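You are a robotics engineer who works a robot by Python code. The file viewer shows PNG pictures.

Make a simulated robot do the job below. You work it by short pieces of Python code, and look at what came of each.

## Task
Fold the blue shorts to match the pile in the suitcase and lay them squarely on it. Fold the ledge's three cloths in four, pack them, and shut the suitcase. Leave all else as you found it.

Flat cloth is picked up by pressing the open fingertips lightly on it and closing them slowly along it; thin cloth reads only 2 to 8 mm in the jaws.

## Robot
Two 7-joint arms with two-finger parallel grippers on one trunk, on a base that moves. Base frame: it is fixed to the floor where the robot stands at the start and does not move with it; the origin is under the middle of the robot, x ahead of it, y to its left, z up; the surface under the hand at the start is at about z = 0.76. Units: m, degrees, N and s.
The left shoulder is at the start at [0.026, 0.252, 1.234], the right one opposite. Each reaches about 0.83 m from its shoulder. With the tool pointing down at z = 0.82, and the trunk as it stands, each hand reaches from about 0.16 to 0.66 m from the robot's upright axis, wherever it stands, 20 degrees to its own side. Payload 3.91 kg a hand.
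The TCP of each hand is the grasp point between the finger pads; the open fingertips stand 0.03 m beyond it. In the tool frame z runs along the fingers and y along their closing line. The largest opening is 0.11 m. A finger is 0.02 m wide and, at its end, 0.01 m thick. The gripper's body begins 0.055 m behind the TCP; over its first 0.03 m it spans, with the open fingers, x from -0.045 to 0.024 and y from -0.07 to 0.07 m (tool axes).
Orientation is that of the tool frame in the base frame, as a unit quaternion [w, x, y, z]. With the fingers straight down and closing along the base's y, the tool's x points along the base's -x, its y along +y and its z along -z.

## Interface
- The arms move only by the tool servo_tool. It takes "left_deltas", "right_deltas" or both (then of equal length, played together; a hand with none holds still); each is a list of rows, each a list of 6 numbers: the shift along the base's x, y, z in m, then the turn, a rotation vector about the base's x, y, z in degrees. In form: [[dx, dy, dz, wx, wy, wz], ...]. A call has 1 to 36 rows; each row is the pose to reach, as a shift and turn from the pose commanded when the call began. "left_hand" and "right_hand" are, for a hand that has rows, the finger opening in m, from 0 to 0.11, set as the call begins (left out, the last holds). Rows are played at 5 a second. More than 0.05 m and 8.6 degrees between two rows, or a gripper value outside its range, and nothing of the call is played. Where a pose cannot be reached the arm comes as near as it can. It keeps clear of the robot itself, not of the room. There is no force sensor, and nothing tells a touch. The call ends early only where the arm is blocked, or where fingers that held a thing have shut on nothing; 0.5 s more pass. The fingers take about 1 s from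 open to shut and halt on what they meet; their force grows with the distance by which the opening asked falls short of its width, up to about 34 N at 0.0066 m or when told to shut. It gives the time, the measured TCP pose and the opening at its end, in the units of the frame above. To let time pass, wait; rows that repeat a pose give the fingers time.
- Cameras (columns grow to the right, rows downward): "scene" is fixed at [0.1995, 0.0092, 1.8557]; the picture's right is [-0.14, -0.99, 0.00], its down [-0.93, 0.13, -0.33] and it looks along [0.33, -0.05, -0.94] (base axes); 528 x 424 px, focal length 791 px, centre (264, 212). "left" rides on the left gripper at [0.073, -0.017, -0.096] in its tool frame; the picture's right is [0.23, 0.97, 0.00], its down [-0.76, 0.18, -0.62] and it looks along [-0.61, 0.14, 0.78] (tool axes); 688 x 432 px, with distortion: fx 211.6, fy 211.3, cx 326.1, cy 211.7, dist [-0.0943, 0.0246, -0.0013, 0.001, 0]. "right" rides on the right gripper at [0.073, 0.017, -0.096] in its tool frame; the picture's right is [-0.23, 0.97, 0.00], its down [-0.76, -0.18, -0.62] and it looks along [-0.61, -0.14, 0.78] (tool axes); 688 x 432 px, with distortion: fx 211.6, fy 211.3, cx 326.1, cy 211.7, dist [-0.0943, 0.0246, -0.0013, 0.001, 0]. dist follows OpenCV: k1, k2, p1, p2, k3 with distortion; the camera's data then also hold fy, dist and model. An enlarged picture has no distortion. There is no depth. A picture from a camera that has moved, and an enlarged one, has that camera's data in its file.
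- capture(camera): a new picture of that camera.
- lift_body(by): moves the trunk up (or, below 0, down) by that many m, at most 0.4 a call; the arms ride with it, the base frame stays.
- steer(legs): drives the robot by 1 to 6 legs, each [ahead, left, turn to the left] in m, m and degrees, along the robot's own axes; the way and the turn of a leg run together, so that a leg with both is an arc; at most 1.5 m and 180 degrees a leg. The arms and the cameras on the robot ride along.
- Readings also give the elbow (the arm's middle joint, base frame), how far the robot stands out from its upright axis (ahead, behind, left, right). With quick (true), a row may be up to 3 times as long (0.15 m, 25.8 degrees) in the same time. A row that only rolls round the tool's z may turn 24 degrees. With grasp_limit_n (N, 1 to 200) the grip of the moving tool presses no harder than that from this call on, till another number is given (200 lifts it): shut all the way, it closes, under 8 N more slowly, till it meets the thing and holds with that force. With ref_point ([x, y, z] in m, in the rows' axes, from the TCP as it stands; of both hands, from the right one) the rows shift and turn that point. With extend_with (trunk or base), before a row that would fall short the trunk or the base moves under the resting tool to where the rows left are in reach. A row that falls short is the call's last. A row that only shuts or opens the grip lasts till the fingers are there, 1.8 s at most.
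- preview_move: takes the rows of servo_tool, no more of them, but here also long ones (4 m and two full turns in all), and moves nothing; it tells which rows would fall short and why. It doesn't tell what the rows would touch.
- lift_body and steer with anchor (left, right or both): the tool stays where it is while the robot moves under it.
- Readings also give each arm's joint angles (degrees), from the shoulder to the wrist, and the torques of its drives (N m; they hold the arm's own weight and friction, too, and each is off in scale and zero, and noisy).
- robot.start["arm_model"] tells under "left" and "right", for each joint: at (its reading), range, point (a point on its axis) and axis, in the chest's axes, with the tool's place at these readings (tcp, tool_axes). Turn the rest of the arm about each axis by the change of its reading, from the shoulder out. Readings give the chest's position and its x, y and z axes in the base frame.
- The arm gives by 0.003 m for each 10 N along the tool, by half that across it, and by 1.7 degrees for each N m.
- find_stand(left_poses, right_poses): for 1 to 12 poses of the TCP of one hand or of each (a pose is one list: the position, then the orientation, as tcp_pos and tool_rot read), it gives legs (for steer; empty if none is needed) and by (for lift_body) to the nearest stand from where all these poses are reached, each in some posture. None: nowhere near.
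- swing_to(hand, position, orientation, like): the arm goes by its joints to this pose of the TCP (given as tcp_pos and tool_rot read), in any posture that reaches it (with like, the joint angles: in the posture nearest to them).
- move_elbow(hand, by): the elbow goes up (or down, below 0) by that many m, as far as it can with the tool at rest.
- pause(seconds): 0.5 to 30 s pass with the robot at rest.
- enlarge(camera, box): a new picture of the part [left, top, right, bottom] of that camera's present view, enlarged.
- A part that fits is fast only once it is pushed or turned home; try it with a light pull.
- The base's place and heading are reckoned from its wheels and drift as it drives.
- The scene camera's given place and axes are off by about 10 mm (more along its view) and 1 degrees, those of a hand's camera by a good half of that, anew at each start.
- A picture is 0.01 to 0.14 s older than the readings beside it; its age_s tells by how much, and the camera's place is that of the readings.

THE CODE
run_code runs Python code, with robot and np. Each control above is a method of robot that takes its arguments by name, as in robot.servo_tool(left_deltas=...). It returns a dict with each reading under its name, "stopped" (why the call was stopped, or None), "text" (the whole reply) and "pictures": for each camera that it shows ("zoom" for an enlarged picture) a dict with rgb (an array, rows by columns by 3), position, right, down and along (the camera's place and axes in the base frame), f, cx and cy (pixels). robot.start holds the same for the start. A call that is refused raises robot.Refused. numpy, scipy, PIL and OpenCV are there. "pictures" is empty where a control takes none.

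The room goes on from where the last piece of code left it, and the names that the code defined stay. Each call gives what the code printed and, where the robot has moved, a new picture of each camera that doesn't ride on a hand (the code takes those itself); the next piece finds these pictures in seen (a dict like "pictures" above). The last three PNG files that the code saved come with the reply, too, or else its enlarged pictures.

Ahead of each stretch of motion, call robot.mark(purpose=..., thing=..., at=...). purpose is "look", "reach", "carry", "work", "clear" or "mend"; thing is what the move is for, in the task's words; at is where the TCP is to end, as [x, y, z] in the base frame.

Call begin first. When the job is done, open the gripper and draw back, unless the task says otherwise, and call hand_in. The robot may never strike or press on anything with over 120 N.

Request:
begin()

```text
The code runs in /workdir/runs/start0.
t: 0.0
left_tcp_pos: [0.4668, 0.1979, 0.9029]
left_tool_rot: [-0.004, -0.003, 1.0, 0.0]
left_grip_width: 0.11
left_joint angles: [54.9, 28.7, -44.7, 97.6, 49.3, -107.6, 45.4]
left_joint torques: [12.18, 2.35, 4.25, 4.66, 0.12, -0.01, -0.06]
left_elbow: [0.2412, 0.3932, 1.0199]
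right_tcp_pos: [0.4352, -0.2229, 0.9708]
right_tool_rot: [-0.001, -0.003, 1.0, -0.002]
right_grip_width: 0.11
right_joint angles: [72.4, 44.4, -62.6, 109.9, -109.4, 101.3, -122.0]
right_joint torques: [11.78, 1.41, 6.02, 2.53, -0.11, 0.07, 0.12]
right_elbow: [0.2519, -0.4659, 1.1122]
trunk travel left (down, up): [-0.487, 0.028]
robot x, y, heading: [-0.002, 0.0004, -0.2]
stands out: [0.52, 0.28, 0.47, 0.54]
chest position: [0.0067, -0.0001, 1.2384]
chest axes: [[0.9711, 0.0, -0.2385], [0.0, 1.0, 0.0], [0.2385, 0.0, 0.9711]]
at 0 s; pictures: scene
```

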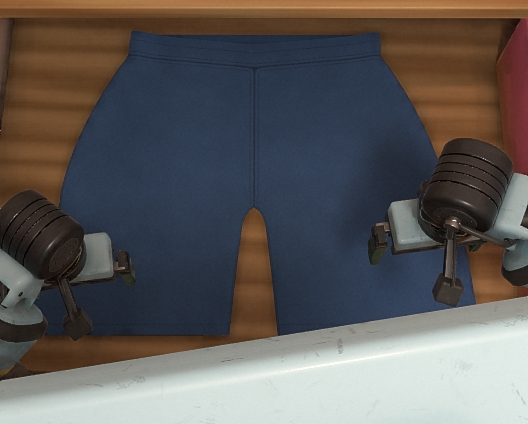

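```python
from PIL import Image
import json
print(robot.start.keys())
for k,v in robot.start.items():
    if k not in('pictures',): print(k, v)
for c in ['left','right','scene']:
    r=robot.capture(camera=c)
    p=r['pictures'][c]
    print(c,{k:v for k,v in p.items() if k!='rgb'})
    im=Image.fromarray(p['rgb']); im=im.resize((im.width*2,im.height*2),Image.LANCZOS); im.save(f'{c}.png')
```

```text
dict_keys(['stopped', 'text', 't', 'left_tcp_pos', 'left_tool_rot', 'left_grip_width', 'left_joint angles', 'left_joint torques', 'left_elbow', 'right_tcp_pos', 'right_tool_rot', 'right_grip_width', 'right_joint angles', 'right_joint torques', 'right_elbow', 'trunk travel left (down, up)', 'robot x, y, heading', 'stands out', 'chest position', 'chest axes', 'pictures', 'arm_model'])
stopped None
text t: 0.0
left_tcp_pos: [0.4668, 0.1979, 0.9029]
left_tool_rot: [-0.004, -0.003, 1.0, 0.0]
left_grip_width: 0.11
left_joint angles: [54.9, 28.7, -44.7, 97.6, 49.3, -107.6, 45.4]
left_joint torques: [12.18, 2.35, 4.25, 4.66, 0.12, -0.01, -0.06]
left_elbow: [0.2412, 0.3932, 1.0199]
right_tcp_pos: [0.4352, -0.2229, 0.9708]
right_tool_rot: [-0.001, -0.003, 1.0, -0.002]
right_grip_width: 0.11
right_joint angles: [72.4, 44.4, -62.6, 109.9, -109.4, 101.3, -122.0]
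right_joint torques: [11.78, 1.41, 6.02, 2.53, -0.11, 0.07, 0.12]
right_elbow: [0.2519, -0.4659, 1.1122]
trunk travel left (down, up): [-0.487, 0.028]
robot x, y, heading: [-0.002, 0.0004, -0.2]
stands out: [0.52, 0.28, 0.47, 0.54]
chest position: [0.0067, -0.0001, 1.2384]
chest axes: [[0.9711, 0.0, -0.2385], [0.0, 1.0, 0.0], [0.2385, 0.0, 0.9711]]
t 0.0
left_tcp_pos [0.4668, 0.1979, 0.9029]
left_tool_rot [-0.004, -0.003, 1.0, 0.0]
left_grip_width 0.11
left_joint angles [54.9, 28.7, -44.7, 97.6, 49.3, -107.6, 45.4]
left_joint torques [12.18, 2.35, 4.25, 4.66, 0.12, -0.01, -0.06]
left_elbow [0.2412, 0.3932, 1.0199]
right_tcp_pos [0.4352, -0.2229, 0.9708]
right_tool_rot [-0.001, -0.003, 1.0, -0.002]
right_grip_width 0.11
right_joint angles [72.4, 44.4, -62.6, 109.9, -109.4, 101.3, -122.0]
right_joint torques [11.78, 1.41, 6.02, 2.53, -0.11, 0.07, 0.12]
right_elbow [0.2519, -0.4659, 1.1122]
trunk travel left (down, up) [-0.487, 0.028]
robot x, y, heading [-0.002, 0.0004, -0.2]
stands out [0.52, 0.28, 0.47, 0.54]
chest position [0.0067, -0.0001, 1.2384]
chest axes [[0.9711, 0.0, -0.2385], [0.0, 1.0, 0.0], [0.2385, 0.0, 0.9711]]
arm_model {'left': {'at': [54.94, 28.73, -44.73, 97.57, 49.35, -107.65, 45.41], 'range': [[-66.0, 170.0], [-23.0, 147.0], [-147.0, 147.0], [2.0, 144.0], [-164.0, 164.0], [-115.0, 115.0], [-172.0, 172.0]], 'point': [[0.02, 0.182, 0.0], [0.02, 0.252, 0.0], [0.0917, 0.3, -0.0503], [0.2794, 0.3935, -0.156], [0.3609, 0.339, -0.1252], [0.483, 0.1979, -0.0312], [0.4957, 0.1979, -0.0847]], 'axis': [[0.0, -1.0, 0.0], [0.5745, 0.0, 0.8185], [-0.7177, -0.4807, 0.5038], [-0.1248, -0.623, -0.7722], [-0.5845, 0.675, -0.4502], [-0.6895, -0.7057, -0.1629], [-0.2303, 0.0004, 0.9731]], 'slides': [False, False, False, False, False, False, False], 'tcp': [0.5268, 0.1979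, -0.2161], 'tool_axes': [[-0.9731, -0.0051, -0.2303], [-0.0049, 1.0, -0.0015], [0.2303, -0.0004, -0.9731]]}, 'right': {'at': [72.39, 44.38, -62.63, 109.93, -109.42, 101.28, -122.02], 'range': [[-66.0, 170.0], [-23.0, 147.0], [-147.0, 147.0], [2.0, 144.0], [-164.0, 164.0], [-115.0, 115.0], [-172.0, 172.0]], 'point': [[0.02, -0.182, 0.0], [0.02, -0.252, 0.0], [0.088, -0.3218, -0.0216], [0.2687, -0.4657, -0.0645], [0.3401, -0.3969, -0.0376], [0.4352, -0.2224, 0.0269], [0.4481, -0.2226, -0.0265]], 'axis': [[0.0, -1.0, 0.0], [-0.3026, 0.0, -0.9531], [0.6812, -0.6994, -0.2163], [-0.0378, -0.3286, 0.9437], [0.4551, 0.8351, 0.309], [-0.8265, 0.5253, -0.2025], [0.236, -0.0032, -0.9717]], 'slides': [False, False, False, False, False, False, False], 'tcp': [0.48, -0.223, -0.1577], 'tool_axes': [[-0.9717, -0.0058, -0.236], [-0.0049, 1.0, -0.0045], [0.236, -0.0032, -0.9717]]}}
left {'position': array([0.3949, 0.1805, 0.9998]), 'right': array([-0.2329,  0.9725,  0.002 ]), 'down': array([0.7667, 0.1824, 0.6155]), 'along': array([ 0.5983,  0.1449, -0.7881]), 'f': 211.6, 'cx': 326.1, 'cy': 211.7, 'fy': 211.3, 'dist': array([-0.0943,  0.0246, -0.0013,  0.001 ,  0.    ]), 'model': 'radial', 'age_s': 0.015}
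right {'position': array([ 0.3634, -0.206 ,  1.0658]), 'right': array([ 0.2209,  0.9753, -0.004 ]), 'down': array([ 0.7653, -0.1707,  0.6206]), 'along': array([ 0.6046, -0.1401, -0.784 ]), 'f': 211.6, 'cx': 326.1, 'cy': 211.7, 'fy': 211.3, 'dist': array([-0.0943,  0.0246, -0.0013,  0.001 ,  0.    ]), 'model': 'radial', 'age_s': 0.02}
scene {'position': array([0.1995, 0.0092, 1.8557]), 'right': array([-0.1429, -0.9897,  0.    ]), 'down': array([-0.933 ,  0.1347, -0.3336]), 'along': array([ 0.3302, -0.0477, -0.9427]), 'f': 791.2, 'cx': 264.0, 'cy': 212.0, 'age_s': 0.04}
at 0 s; pictures: left.png, right.png, scene.png
```

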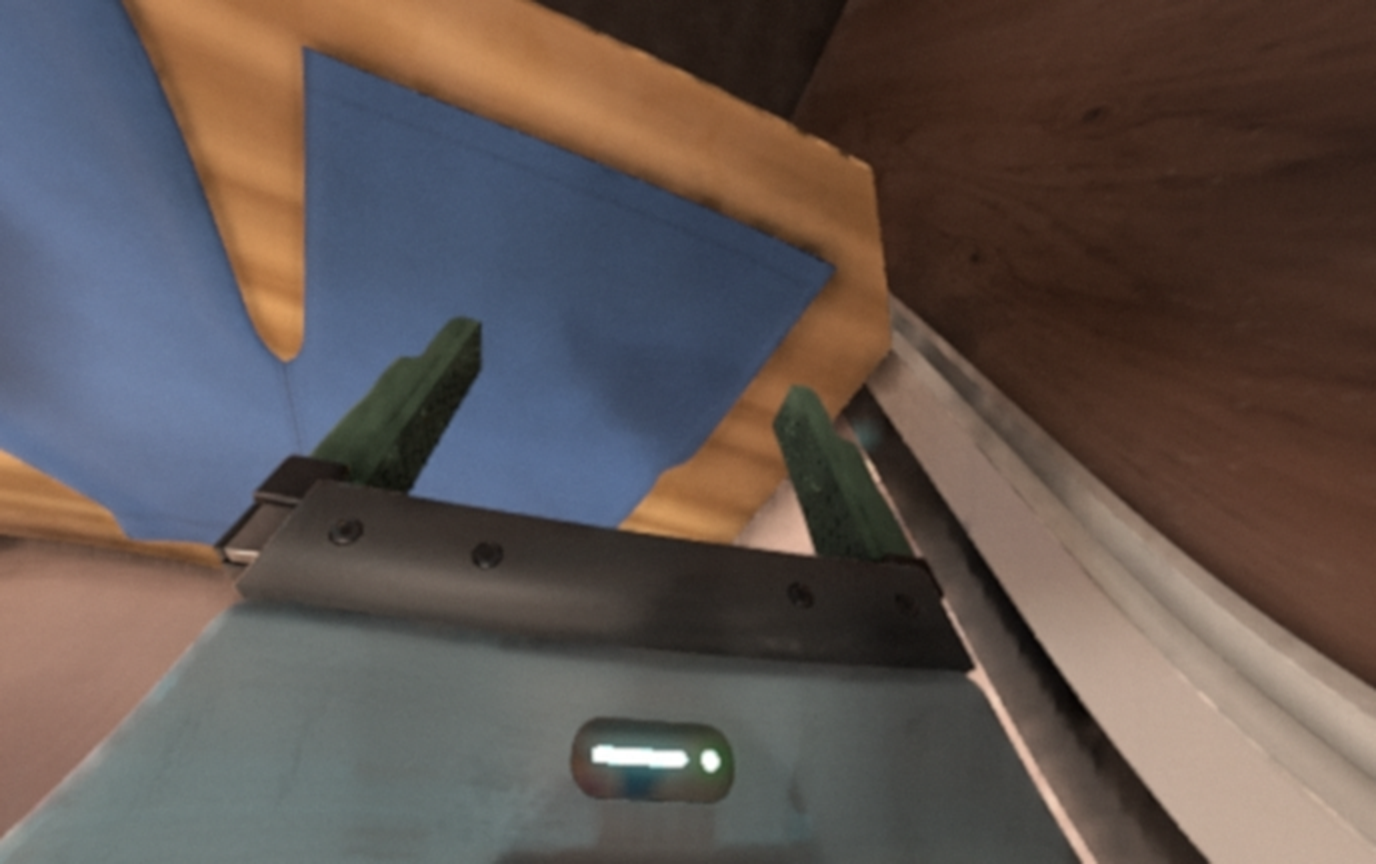

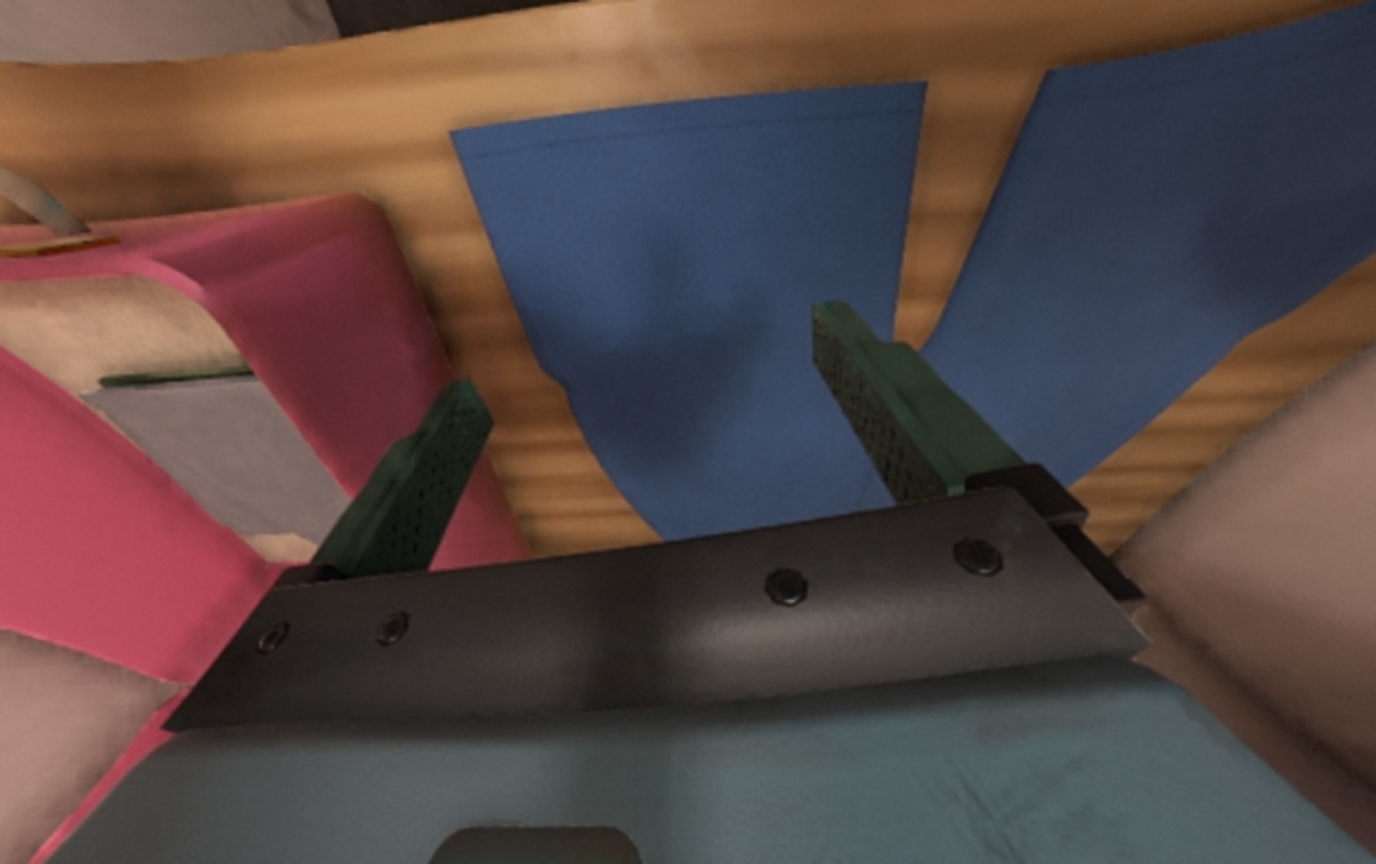

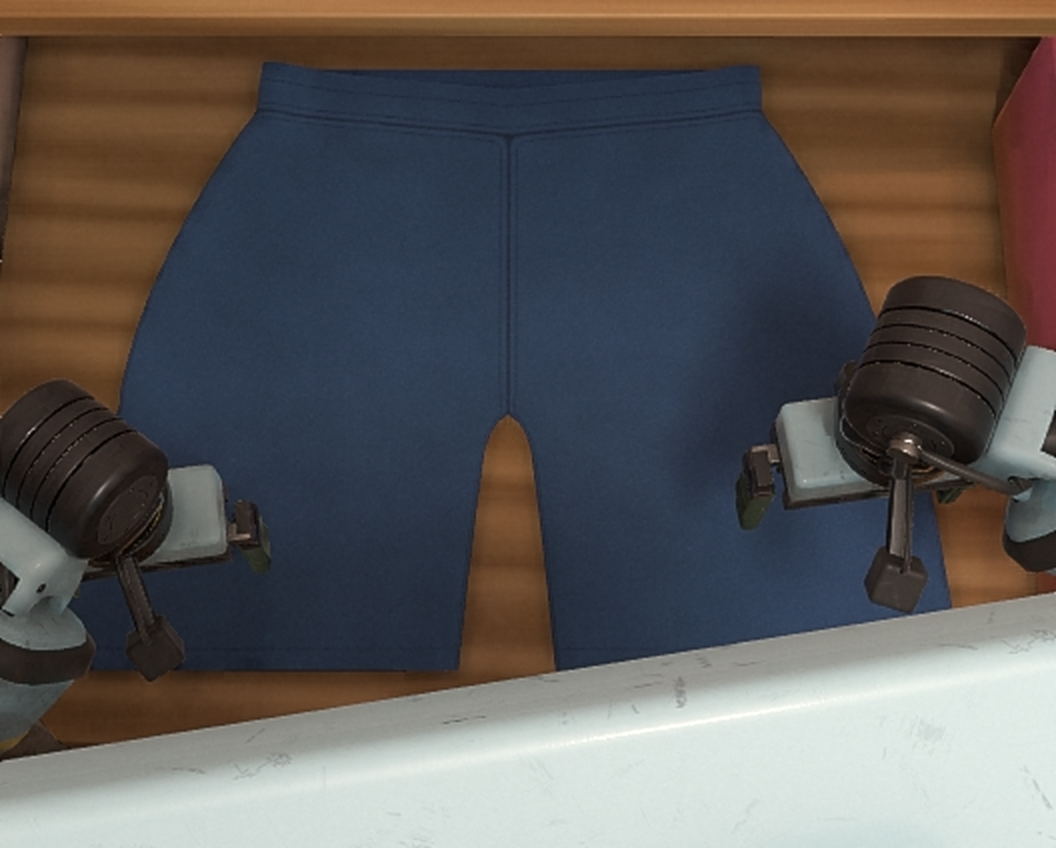

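```python
import cv2
from scipy.spatial.transform import Rotation as Rot
def proj(p,P):
    P=np.asarray(P,float); d=P-np.array(p['position'])
    z=d@np.array(p['along']); x=d@np.array(p['right'])/z; y=d@np.array(p['down'])/z
    ok=z>0.01
    if p.get('dist') is not None:
        k1,k2,p1,p2,k3=p['dist']; r2=x*x+y*y
        ok=ok&(r2<4.5)
        g=1+k1*r2+k2*r2*r2+k3*r2**3
        x,y=x*g+2*p1*x*y+p2*(r2+2*x*x), y*g+p1*(r2+2*y*y)+2*p2*x*y
    u=p['cx']+p['f']*x; v=p['cy']+p.get('fy',p['f'])*y
    return np.stack([np.where(ok,u,-1e4),np.where(ok,v,-1e4)],-1)
def ray(p,u,v):
    x=(u-p['cx'])/p['f']; y=(v-p['cy'])/p.get('fy',p['f'])
    if p.get('dist') is not None:
        k1,k2,p1,p2,k3=p['dist']; x0,y0=x,y
        for _ in range(60):
            r2=x*x+y*y; g=1+k1*r2+k2*r2*r2
            x=(x0-2*p1*x*y-p2*(r2+2*x*x))/g; y=(y0-p1*(r2+2*y*y)-2*p2*x*y)/g
    d=np.array(p['along'])+x*np.array(p['right'])+y*np.array(p['down'])
    return np.array(p['position']),d/np.linalg.norm(d)
def hit(p,u,v,z=0.76):
    o,d=ray(p,u,v); return o+d*(z-o[2])/d[2]
def tri(*obs):
    A=np.zeros((3,3));b=np.zeros(3);R=[]
    for p,u,v in obs:
        o,d=ray(p,u,v); M=np.eye(3)-np.outer(d,d); A+=M;b+=M@o;R.append((o,M))
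    X=np.linalg.solve(A,b); return X,[float(np.linalg.norm(M@(X-o))) for o,M in R]
def top(p,z=0.76,xr=(0.2,0.9),yr=(-0.8,0.5),s=1000,grid=True,step=0.1):
    xs=xr[1]-np.arange(int((xr[1]-xr[0])*s))/s; ys=yr[1]-np.arange(int((yr[1]-yr[0])*s))/s
    X,Y=np.meshgrid(xs,ys,indexing='ij'); uv=proj(p,np.stack([X,Y,np.full_like(X,z)],-1)).astype(np.float32)
    im=cv2.remap(p['rgb'],uv[...,0],uv[...,1],cv2.INTER_CUBIC)
    if grid:
        ov=im.copy()
        for x in np.arange(np.ceil(xr[0]/step)*step,xr[1],step):
            r=int(round((xr[1]-x)*s)); cv2.line(ov,(0,r),(im.shape[1],r),(255,255,255),1); cv2.putText(im,f'{x:.2f}',(2,r-2),0,0.45,(255,255,0),1)
        for y in np.arange(np.ceil(yr[0]/step)*step,yr[1],step):
            c=int(round((yr[1]-y)*s)); cv2.line(ov,(c,0),(c,im.shape[0]),(255,255,255),1); cv2.putText(im,f'{y:.2f}',(c+2,12),0,0.45,(255,255,0),1)
        im=cv2.addWeighted(im,0.75,ov,0.25,0)
    return im
def save(im,n,k=1):
    im=Image.fromarray(np.ascontiguousarray(im))
    if k!=1: im=im.resize((int(im.width*k),int(im.height*k)),Image.LANCZOS)
    im.save(n+'.png')
def cap(c): return robot.capture(camera=c)['pictures'][c]
L0,R0,S0=cap('left'),cap('right'),cap('scene')
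save(top(L0,xr=(0.1,1.0),yr=(-0.8,0.6)),'a');save(top(R0,xr=(0.1,1.0),yr=(-0.9,0.5)),'b');save(top(S0,xr=(0.1,1.0),yr=(-0.8,0.6)),'c')
```

```text
at 0 s; pictures: a.png, b.png, c.png
```

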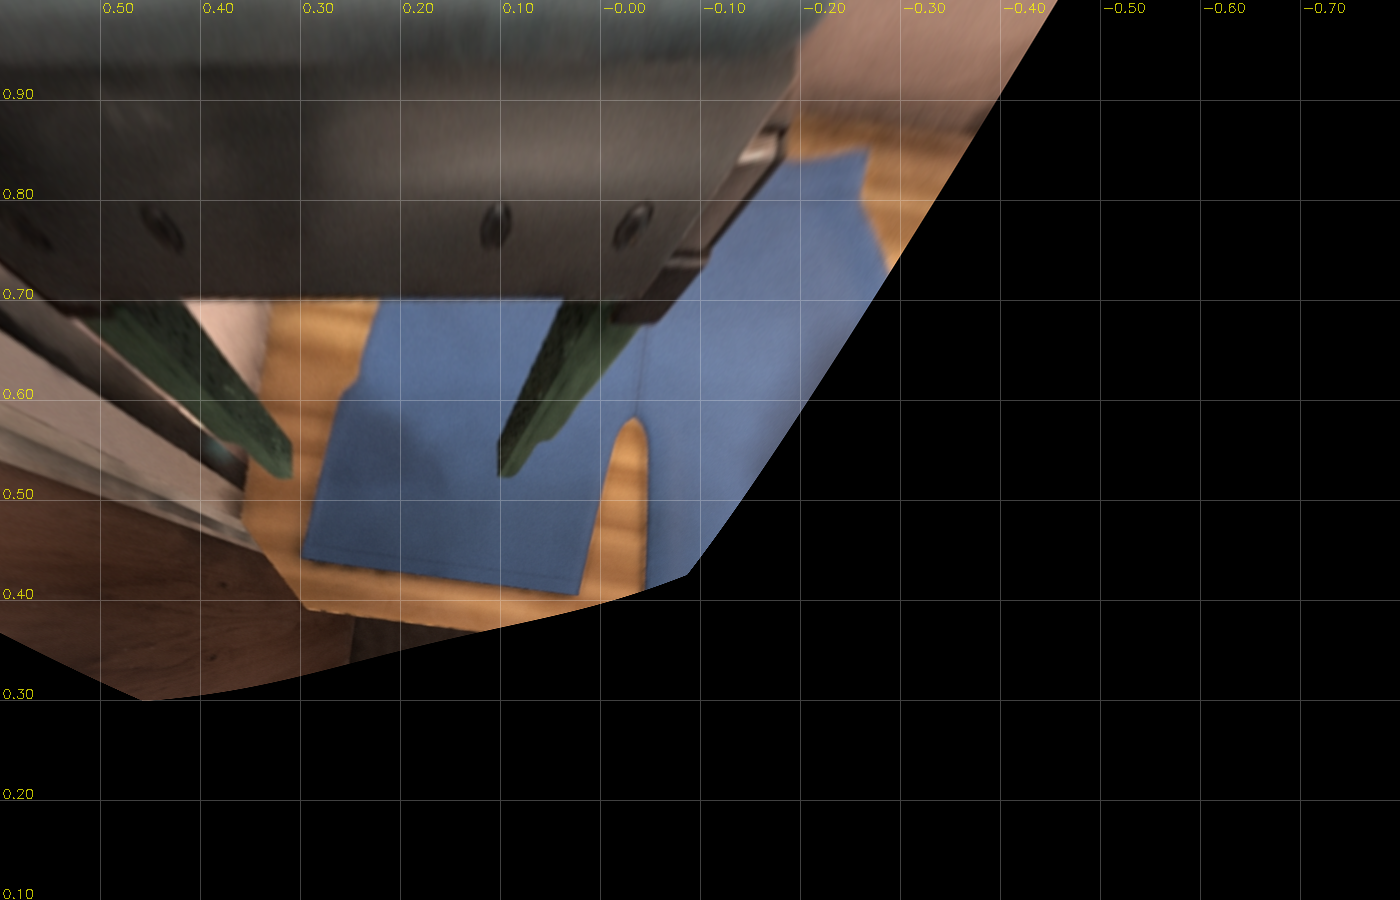

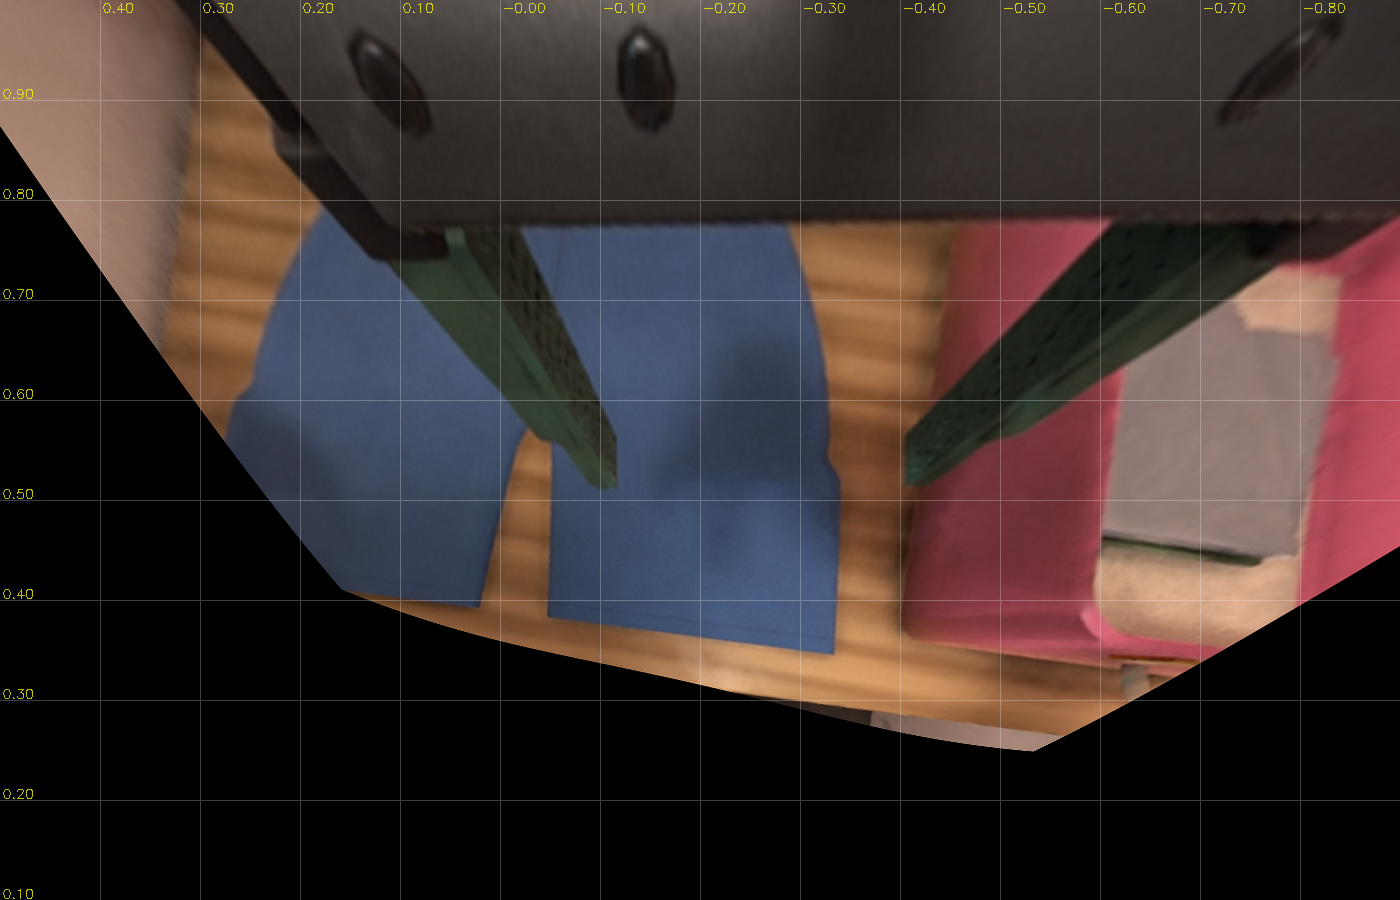

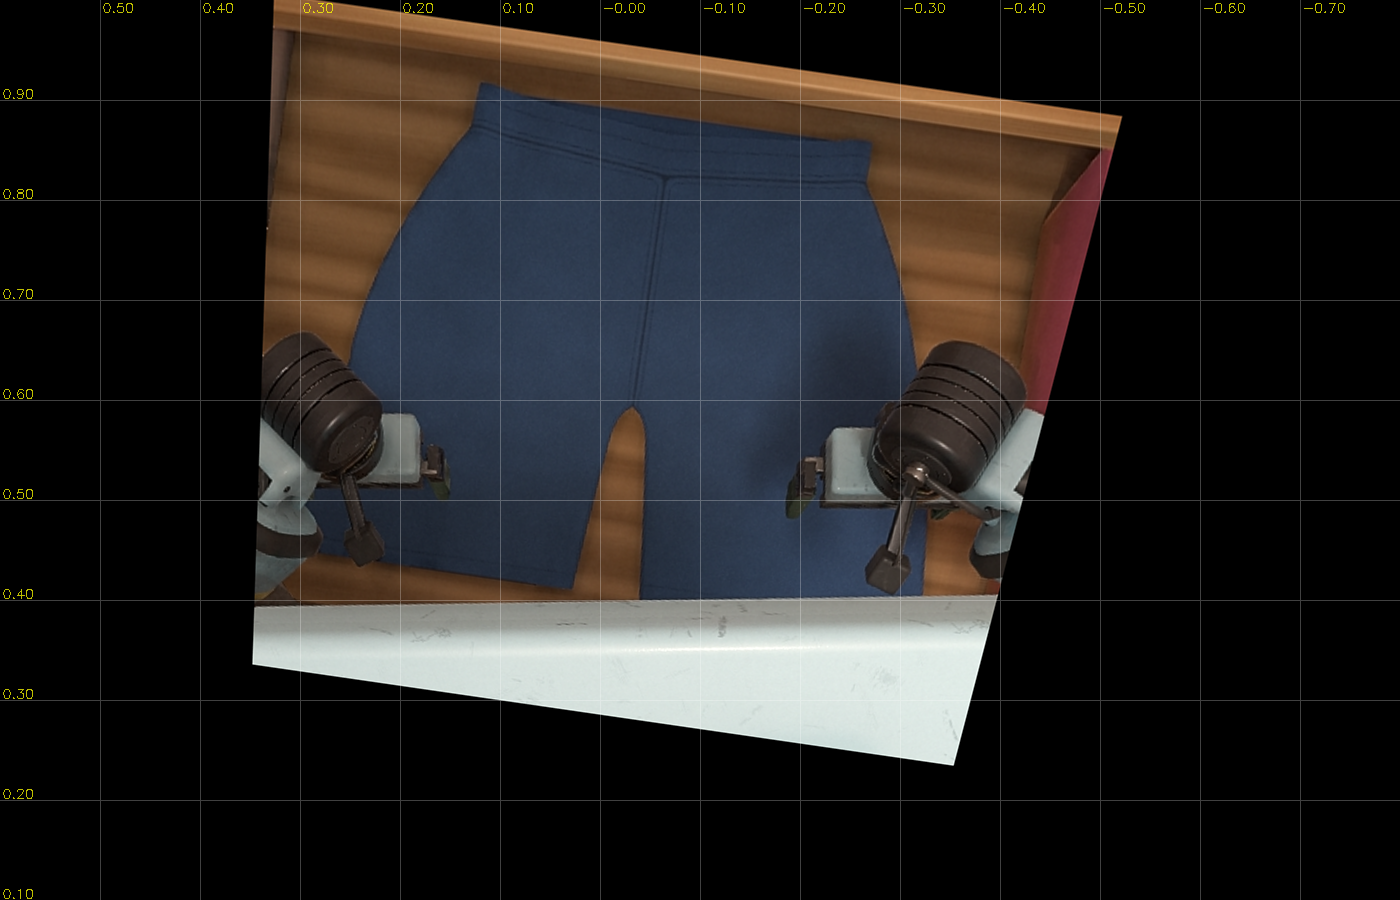

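```python
from scipy.spatial.transform import Slerp
def q2R(q): return Rot.from_quat([q[1],q[2],q[3],q[0]])
def R2q(R):
    q=R.as_quat(); return [float(q[3]),float(q[0]),float(q[1]),float(q[2])]
DOWN=q2R([0,0,1,0])
def ori(yaw=0,pitch=0,roll=0):
    # pitch>0: fingertips lean ahead (along yawed x); roll>0: fingertips lean to the left
    return Rot.from_euler('z',yaw,degrees=True)*Rot.from_euler('y',-pitch,degrees=True)*Rot.from_euler('x',roll,degrees=True)*DOWN
ST={}; CMD={}
def sync(r,hands=('left','right')):
    ST.update({k:v for k,v in r.items() if k not in('pictures',)})
    for h in hands: CMD[h]=(np.array(r[h+'_tcp_pos'],float),q2R(r[h+'_tool_rot']))
sync(robot.start)
def seglen(a,b,step,ang):
    return max(np.linalg.norm(b[0]-a[0])/step,np.degrees((b[1]*a[1].inv()).magnitude())/ang)
def interp(a,b,t):
    rv=(b[1]*a[1].inv()).as_rotvec()
    return (a[0]+(b[0]-a[0])*t, Rot.from_rotvec(rv*t)*a[1])
def plan(paths,step=0.04,ang=7.5):
    # paths: {hand:[(pos,rot or None),...]}, equal numbers of waypoints
    hs=list(paths); cur={h:CMD[h] for h in hs}; out={h:[] for h in hs}
    for i in range(len(paths[hs[0]])):
        nx={}
        for h in hs:
            p,R=paths[h][i]; nx[h]=(np.array(p,float) if p is not None else cur[h][0], R if R is not None else cur[h][1])
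        st=step[i] if hasattr(step,'__len__') else step
        n=max(1,int(np.ceil(max(seglen(cur[h],nx[h],st,ang) for h in hs)-1e-6)))
        for h in hs: out[h]+=[interp(cur[h],nx[h],(k+1)/n) for k in range(n)]
        cur=nx
    return out
def rows(h,poses):
    p0,R0_=CMD[h]
    return [[float(x) for x in list(p-p0)+list(np.degrees((R*R0_.inv()).as_rotvec()))] for p,R in poses]
def brief(r):
    s=f"t={r['t']} stop={r['stopped']} base={r['robot x, y, heading']} trunk={r['trunk travel left (down, up)']} chest={r['chest position']}"
    for h in('left','right'):
        s+=f"\n  {h}: tcp={r[h+'_tcp_pos']} q={r[h+'_tool_rot']} w={r[h+'_grip_width']} elbow={r[h+'_elbow']} j={r[h+'_joint angles']} tq={r[h+'_joint torques']}"
    print(s)
def play(out,grip={},quiet=False,**kw):
    hs=list(out); N=len(out[hs[0]]); i=0
    while i<N:
        n=min(36,N-i); a=dict(kw)
        for h in hs:
            a[h+'_deltas']=rows(h,out[h][i:i+n])
            if h in grip and i==0: a[h+'_hand']=grip[h]
        r=robot.servo_tool(**a); ST.update({k:v for k,v in r.items() if k!='pictures'}); global LAST; LAST=r
        for h in hs: CMD[h]=out[h][i+n-1]
        if r['stopped']:
            print('STOPPED',r['text']); sync(r,hs); break
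        i+=n
    if not quiet: brief(r)
    return r
def go(left=None,right=None,grip={},step=0.04,ang=7.5,quiet=False,**kw):
    paths={h:v for h,v in(('left',left),('right',right)) if v is not None}
    return play(plan(paths,step,ang),grip,quiet,**kw)
def pv(left=None,right=None):
    a={}
    for h,v in(('left',left),('right',right)):
        if v is not None:
            cur=CMD[h]; ps=[]
            for p,R in v:
                cur=(np.array(p,float) if p is not None else cur[0],R if R is not None else cur[1]); ps.append(cur)
            a[h+'_deltas']=rows(h,ps)
    r=robot.preview_move(**a); print(r['text']); return r
r=pv(left=[([0.48,0.14,1.17],ori(0,35))],right=[([0.46,-0.30,1.20],ori(-35,25))])
print(r.keys())
```

```text
every row is in reach
dict_keys(['stopped', 'text', 'every row is in reach', 'pictures'])
at 0 s; pictures: scene
```

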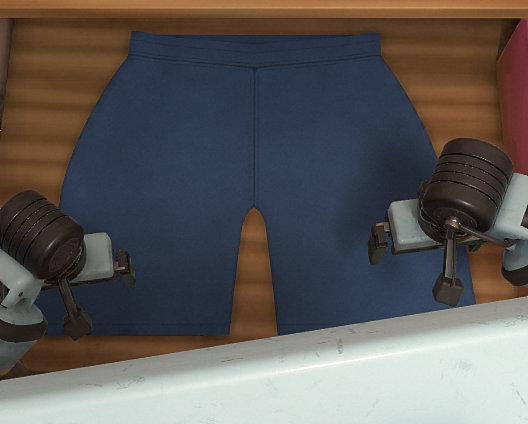

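```python
robot.mark(purpose='look',thing='pile in the suitcase and the ledge',at=[0.46,-0.30,1.20])
go(left=[([0.48,0.14,1.17],ori(0,35))],right=[([0.46,-0.30,1.20],ori(-35,25))])
L1,R1=cap('left'),cap('right')
save(L1['rgb'][::-1,::-1],'a',2);save(R1['rgb'][::-1,::-1],'b',2)
```

```text
STOPPED t: 0.9
left_tcp_pos: [0.4677, 0.1915, 0.9236]
left_tool_rot: [0.021, 0.0, 1.0, -0.002]
left_grip_width: 0.11
left_joint angles: [57.7, 30.5, -47.3, 101.0, 51.3, -106.7, 48.7]
left_joint torques: [11.38, 2.64, 4.03, 4.21, 0.1, -0.02, -0.12]
left_elbow: [0.247, 0.402, 1.033]
right_tcp_pos: [0.4377, -0.2288, 0.9893]
right_tool_rot: [0.016, 0.022, 1.0, -0.006]
right_grip_width: 0.11
right_joint angles: [73.7, 45.4, -61.5, 111.7, -109.4, 102.5, -118.8]
right_joint torques: [10.89, 1.33, 5.77, 2.27, -0.34, -0.02, 0.07]
right_elbow: [0.2519, -0.4702, 1.1201]
left joints allow a turn about the tool's z of: [230.0, -130.0]
right joints allow a turn about the tool's z of: [290.0, -50.0]
trunk travel left (down, up): [-0.487, 0.028]
robot x, y, heading: [-0.0019, 0.0005, -0.2]
stands out: [0.52, 0.28, 0.48, 0.55]
chest position: [0.0069, -0.0003, 1.2386]
chest axes: [[0.9713, 0.0, -0.2377], [0.0, 1.0, 0.0002], [0.2377, -0.0002, 0.9713]]
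stopped in row 2 (left hand): the arm was blocked; the commanded pose is now the measured one
t=0.9 stop=stopped in row 2 (left hand): the arm was blocked; the commanded pose is now the measured one base=[-0.0019, 0.0005, -0.2] trunk=[-0.487, 0.028] chest=[0.0069, -0.0003, 1.2386]
  left: tcp=[0.4677, 0.1915, 0.9236] q=[0.021, 0.0, 1.0, -0.002] w=0.11 elbow=[0.247, 0.402, 1.033] j=[57.7, 30.5, -47.3, 101.0, 51.3, -106.7, 48.7] tq=[11.38, 2.64, 4.03, 4.21, 0.1, -0.02, -0.12]
  right: tcp=[0.4377, -0.2288, 0.9893] q=[0.016, 0.022, 1.0, -0.006] w=0.11 elbow=[0.2519, -0.4702, 1.1201] j=[73.7, 45.4, -61.5, 111.7, -109.4, 102.5, -118.8] tq=[10.89, 1.33, 5.77, 2.27, -0.34, -0.02, 0.07]
at 1 s; pictures: scene, a.png, b.png
```

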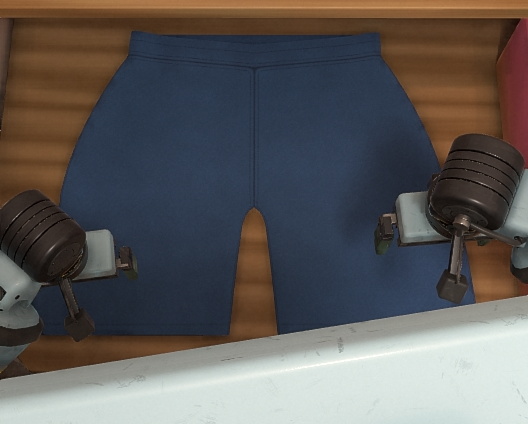

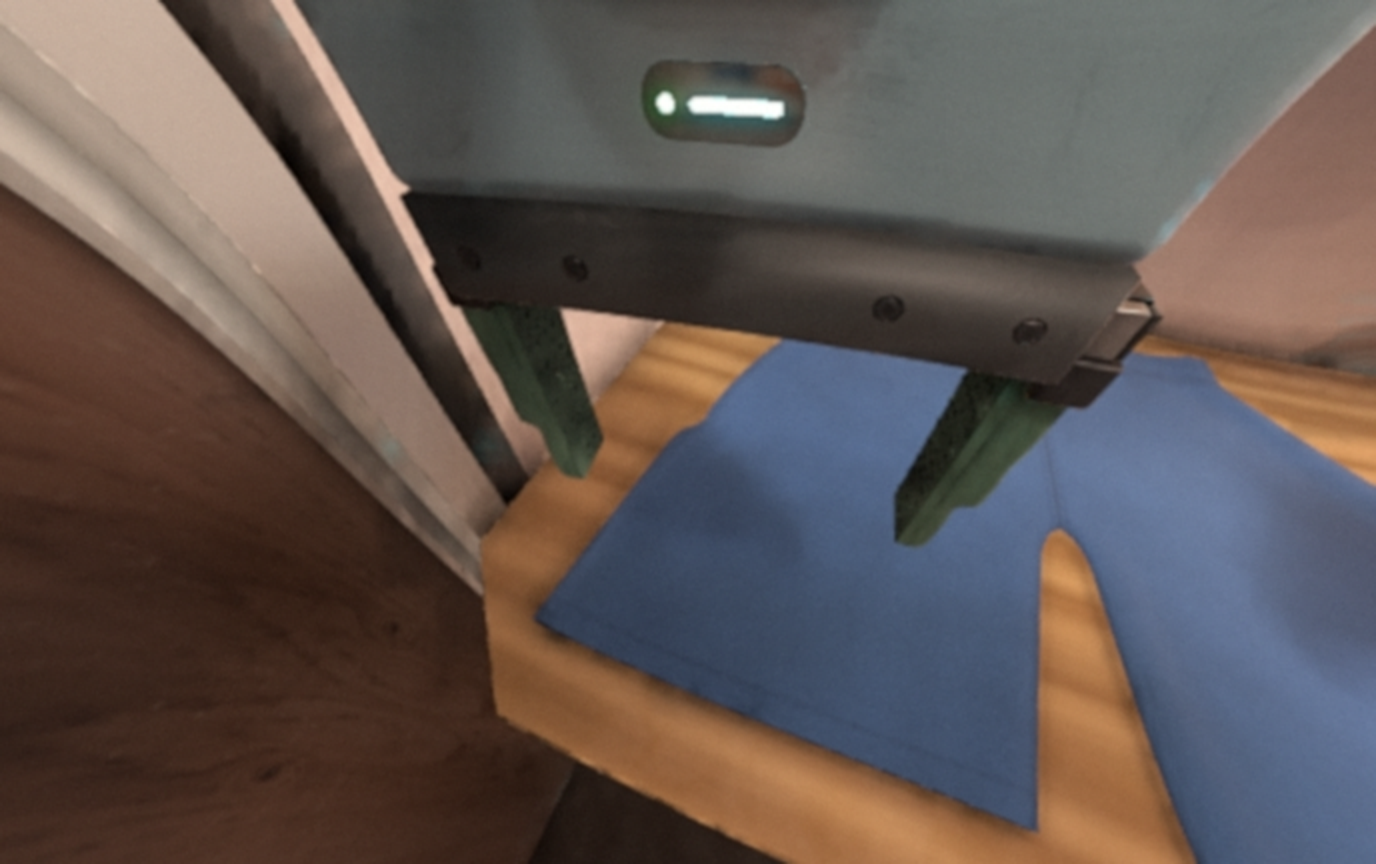

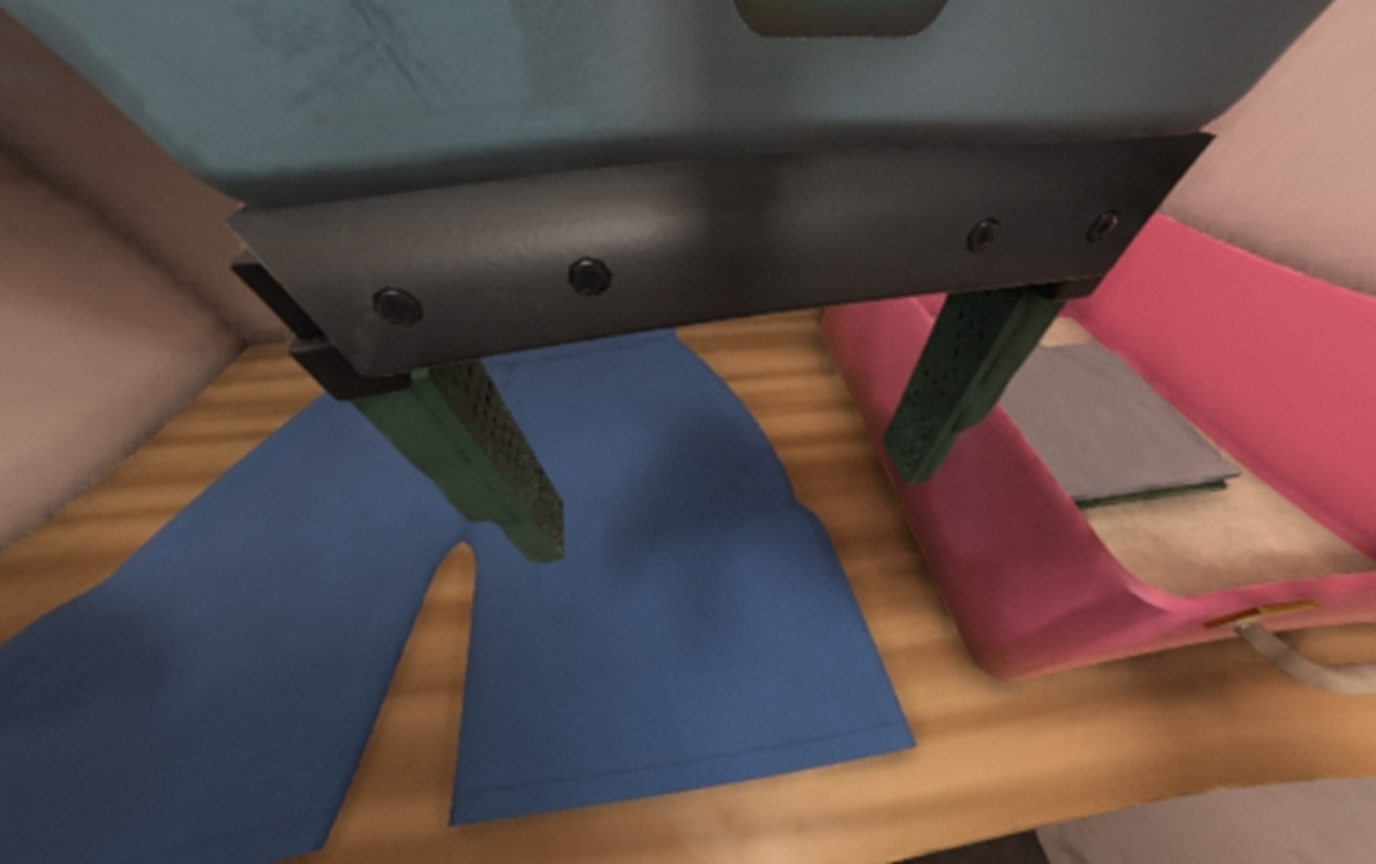

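```python
for uv in [(287,48),(410,57),(424,0)]: pass
print('door foot', hit(L0,397,58,0.0),hit(L0,423,2,0.0))
robot.mark(purpose='look',thing='pile in the suitcase and the ledge',at=[0.46,-0.30,1.22])
go(right=[([0.46,-0.30,1.22],ori(-20,30))])
R1=cap('right')
save(R1['rgb'][::-1,::-1],'b',2)
```

```text
door foot [0.33824326 0.45692997 0.        ] [0.15840418 0.47778672 0.        ]
t=2.7 stop=None base=[-0.002, 0.0004, -0.2] trunk=[-0.487, 0.028] chest=[0.007, -0.0001, 1.2379]
  left: tcp=[0.4672, 0.1918, 0.9226] q=[0.02, 0.0, 1.0, -0.003] w=0.11 elbow=[0.247, 0.4019, 1.032] j=[57.7, 30.5, -47.2, 101.1, 51.3, -106.8, 48.8] tq=[12.66, 2.65, 4.72, 4.68, 0.05, -0.06, -0.03]
  right: tcp=[0.4595, -0.3, 1.2192] q=[0.253, 0.167, 0.952, -0.043] w=0.11 elbow=[0.2291, -0.516, 1.266] j=[110.2, 57.0, -69.0, 119.2, -104.2, 105.9, -104.2] tq=[11.0, -3.62, 5.97, -1.32, -0.91, -0.03, 0.11]
at 3 s; pictures: scene, b.png
```

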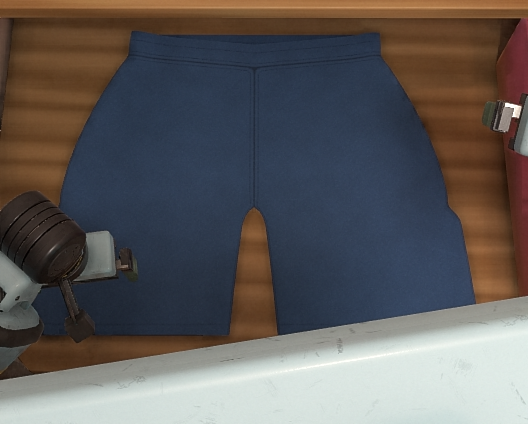

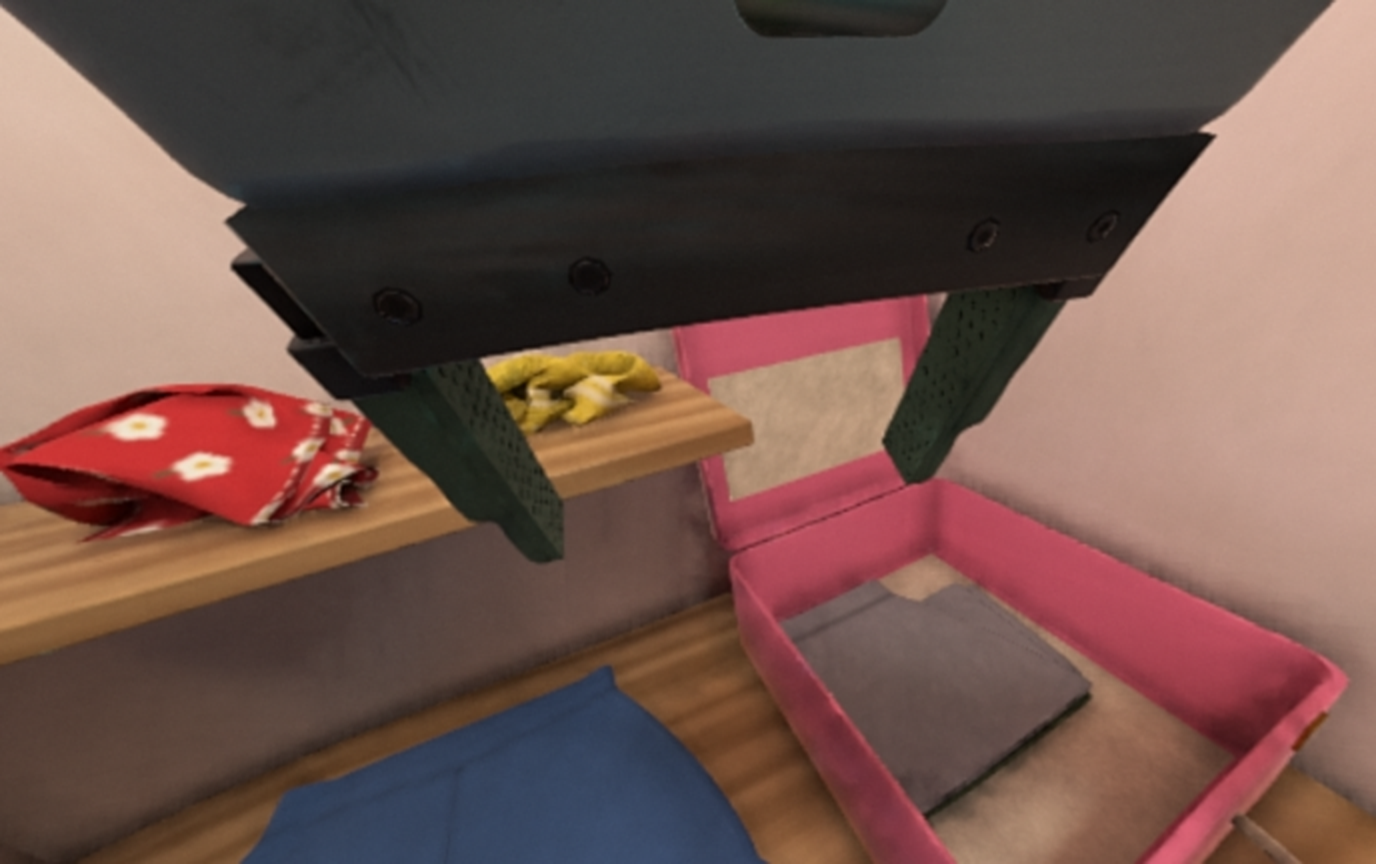

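```python
def zoom(c,box,name=None,flip=None):
    r=robot.enlarge(camera=c,box=[int(b) for b in box]); p=r['pictures']['zoom']
    if name:
        im=p['rgb']
        if (flip is None and c!='scene') or flip: im=im[::-1,::-1]
        save(im,name)
    return p
def fb(b,k=2): # box in the flipped 2x picture -> raw box
    return [688-b[2]/k,432-b[3]/k,688-b[0]/k,432-b[1]/k]
Z1=zoom('right',fb([740,500,1160,860]),'a')
Z2=zoom('right',fb([0,300,420,600]),'b')
Z3=zoom('right',fb([440,280,800,520]),'c')
print({k:v for k,v in Z1.items() if k!='rgb'},Z1['rgb'].shape)
```

```text
{'position': array([ 0.3619, -0.2467,  1.2658]), 'right': array([0.5153, 0.8493, 0.1148]), 'down': array([ 0.2721, -0.2891,  0.9178]), 'along': array([ 0.8127, -0.4418, -0.3801]), 'f': 460.3, 'cx': 613.7, 'cy': 497.8, 'age_s': 0.024} (433, 688, 3)
at 3 s; pictures: a.png, b.png, c.png
```

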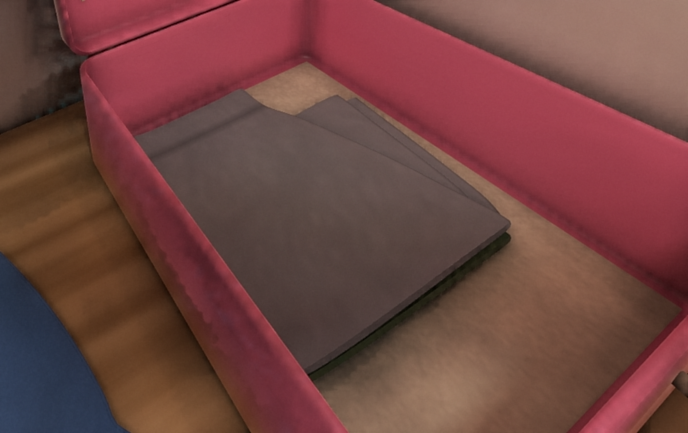

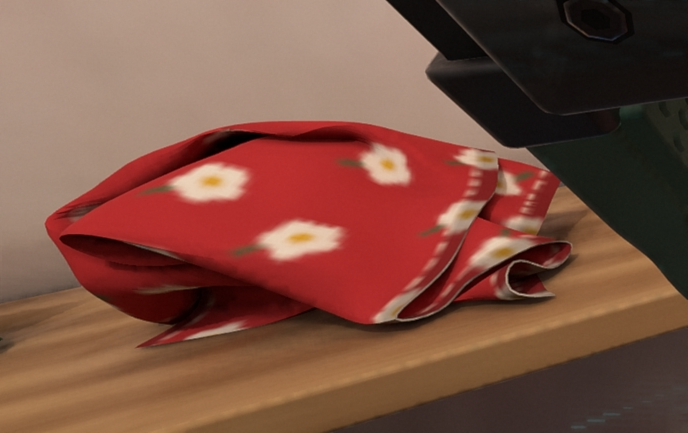

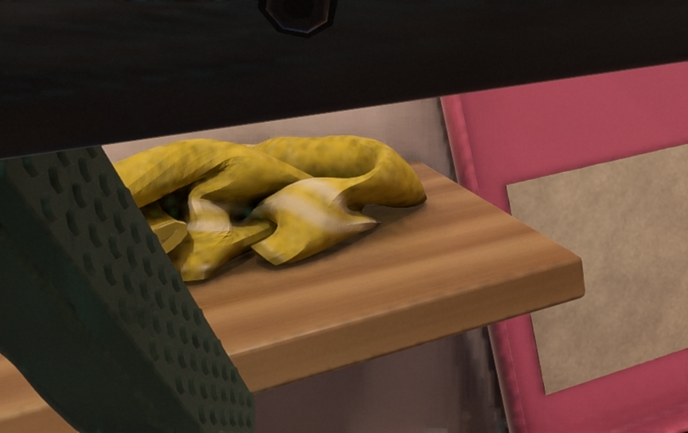

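```python
TH=-7.9
RT=Rot.from_euler('z',TH,degrees=True)
def W(u,v,z): return RT.apply([u,v,z])
def T(p): return RT.inv().apply(p)
def topT(p,z=0.76,ur=(0.25,1.1),vr=(-0.85,0.55),s=1000,grid=True,step=0.1):
    us=ur[1]-np.arange(int(round((ur[1]-ur[0])*s)))/s; vs=vr[1]-np.arange(int(round((vr[1]-vr[0])*s)))/s
    U,V=np.meshgrid(us,vs,indexing='ij'); P=np.stack([U,V,np.full_like(U,z)],-1)@RT.as_matrix().T
    uv=proj(p,P).astype(np.float32)
    im=cv2.remap(p['rgb'],uv[...,0],uv[...,1],cv2.INTER_CUBIC)
    if grid:
        ov=im.copy()
        for x in np.arange(np.ceil(ur[0]/step-1e-6)*step,ur[1],step):
            r=int(round((ur[1]-x)*s)); cv2.line(ov,(0,r),(im.shape[1],r),(255,255,255),1)
        for y in np.arange(np.ceil(vr[0]/step-1e-6)*step,vr[1],step):
            c=int(round((vr[1]-y)*s)); cv2.line(ov,(c,0),(c,im.shape[0]),(255,255,255),1)
        im=cv2.addWeighted(im,0.78,ov,0.22,0)
        for x in np.arange(np.ceil(ur[0]/step-1e-6)*step,ur[1],step):
            r=int(round((ur[1]-x)*s)); cv2.putText(im,f'{x:.2f}',(2,r-2),0,0.45,(255,255,0),1)
        for y in np.arange(np.ceil(vr[0]/step-1e-6)*step,vr[1],step):
            c=int(round((vr[1]-y)*s)); cv2.putText(im,f'{y:.2f}',(c+2,12),0,0.45,(255,255,0),1)
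    return im
def F(x,y,k=2): return (687.5-(x-0.0)/k+0.0, 431.5-y/k)   # flipped 2x -> raw
def G(x,y): return (x/2-0.25,y/2-0.25)
np.set_printoptions(precision=4,suppress=True)
# pile near right corner
X,e=tri((R0,*G(80,394)),(R1,*F(1091,686))); print('pile near-right top',T(X),e)
X,e=tri((R0,*G(303,45))if 0 else (R0,*G(200,290)),(R1,*F(1091,686)))
S1=seen['scene']
X,e=tri((L0,*G(304,45)),(R0,*G(1046,70)));print('hem inner left',T(X),e)
X,e=tri((S1,380,33),(R1,*F(609,666)));print('waist right',T(X),e)
X,e=tri((S1,132,31),(R1,*F(284,793)));print('waist left',T(X),e)
save(topT(R1,0.78,ur=(0.3,1.1),vr=(-0.95,0.3)),'a')
save(topT(R1,0.90,ur=(0.3,1.1),vr=(-0.95,0.3)),'b')
save(topT(S1),'c')
```

```text
pile near-right top [ 0.522  -0.6373  0.8068] [0.0024693528653082653, 0.00246935286530818]
hem inner left [0.3919 0.0769 0.7582] [0.005933881177109143, 0.005933881177109197]
waist right [ 0.9069 -0.1562  0.7225] [0.0035893824366532326, 0.003589382436653185]
waist left [0.89   0.2477 0.7504] [0.007537418353552546, 0.007537418353552213]
at 3 s; pictures: a.png, b.png, c.png
```

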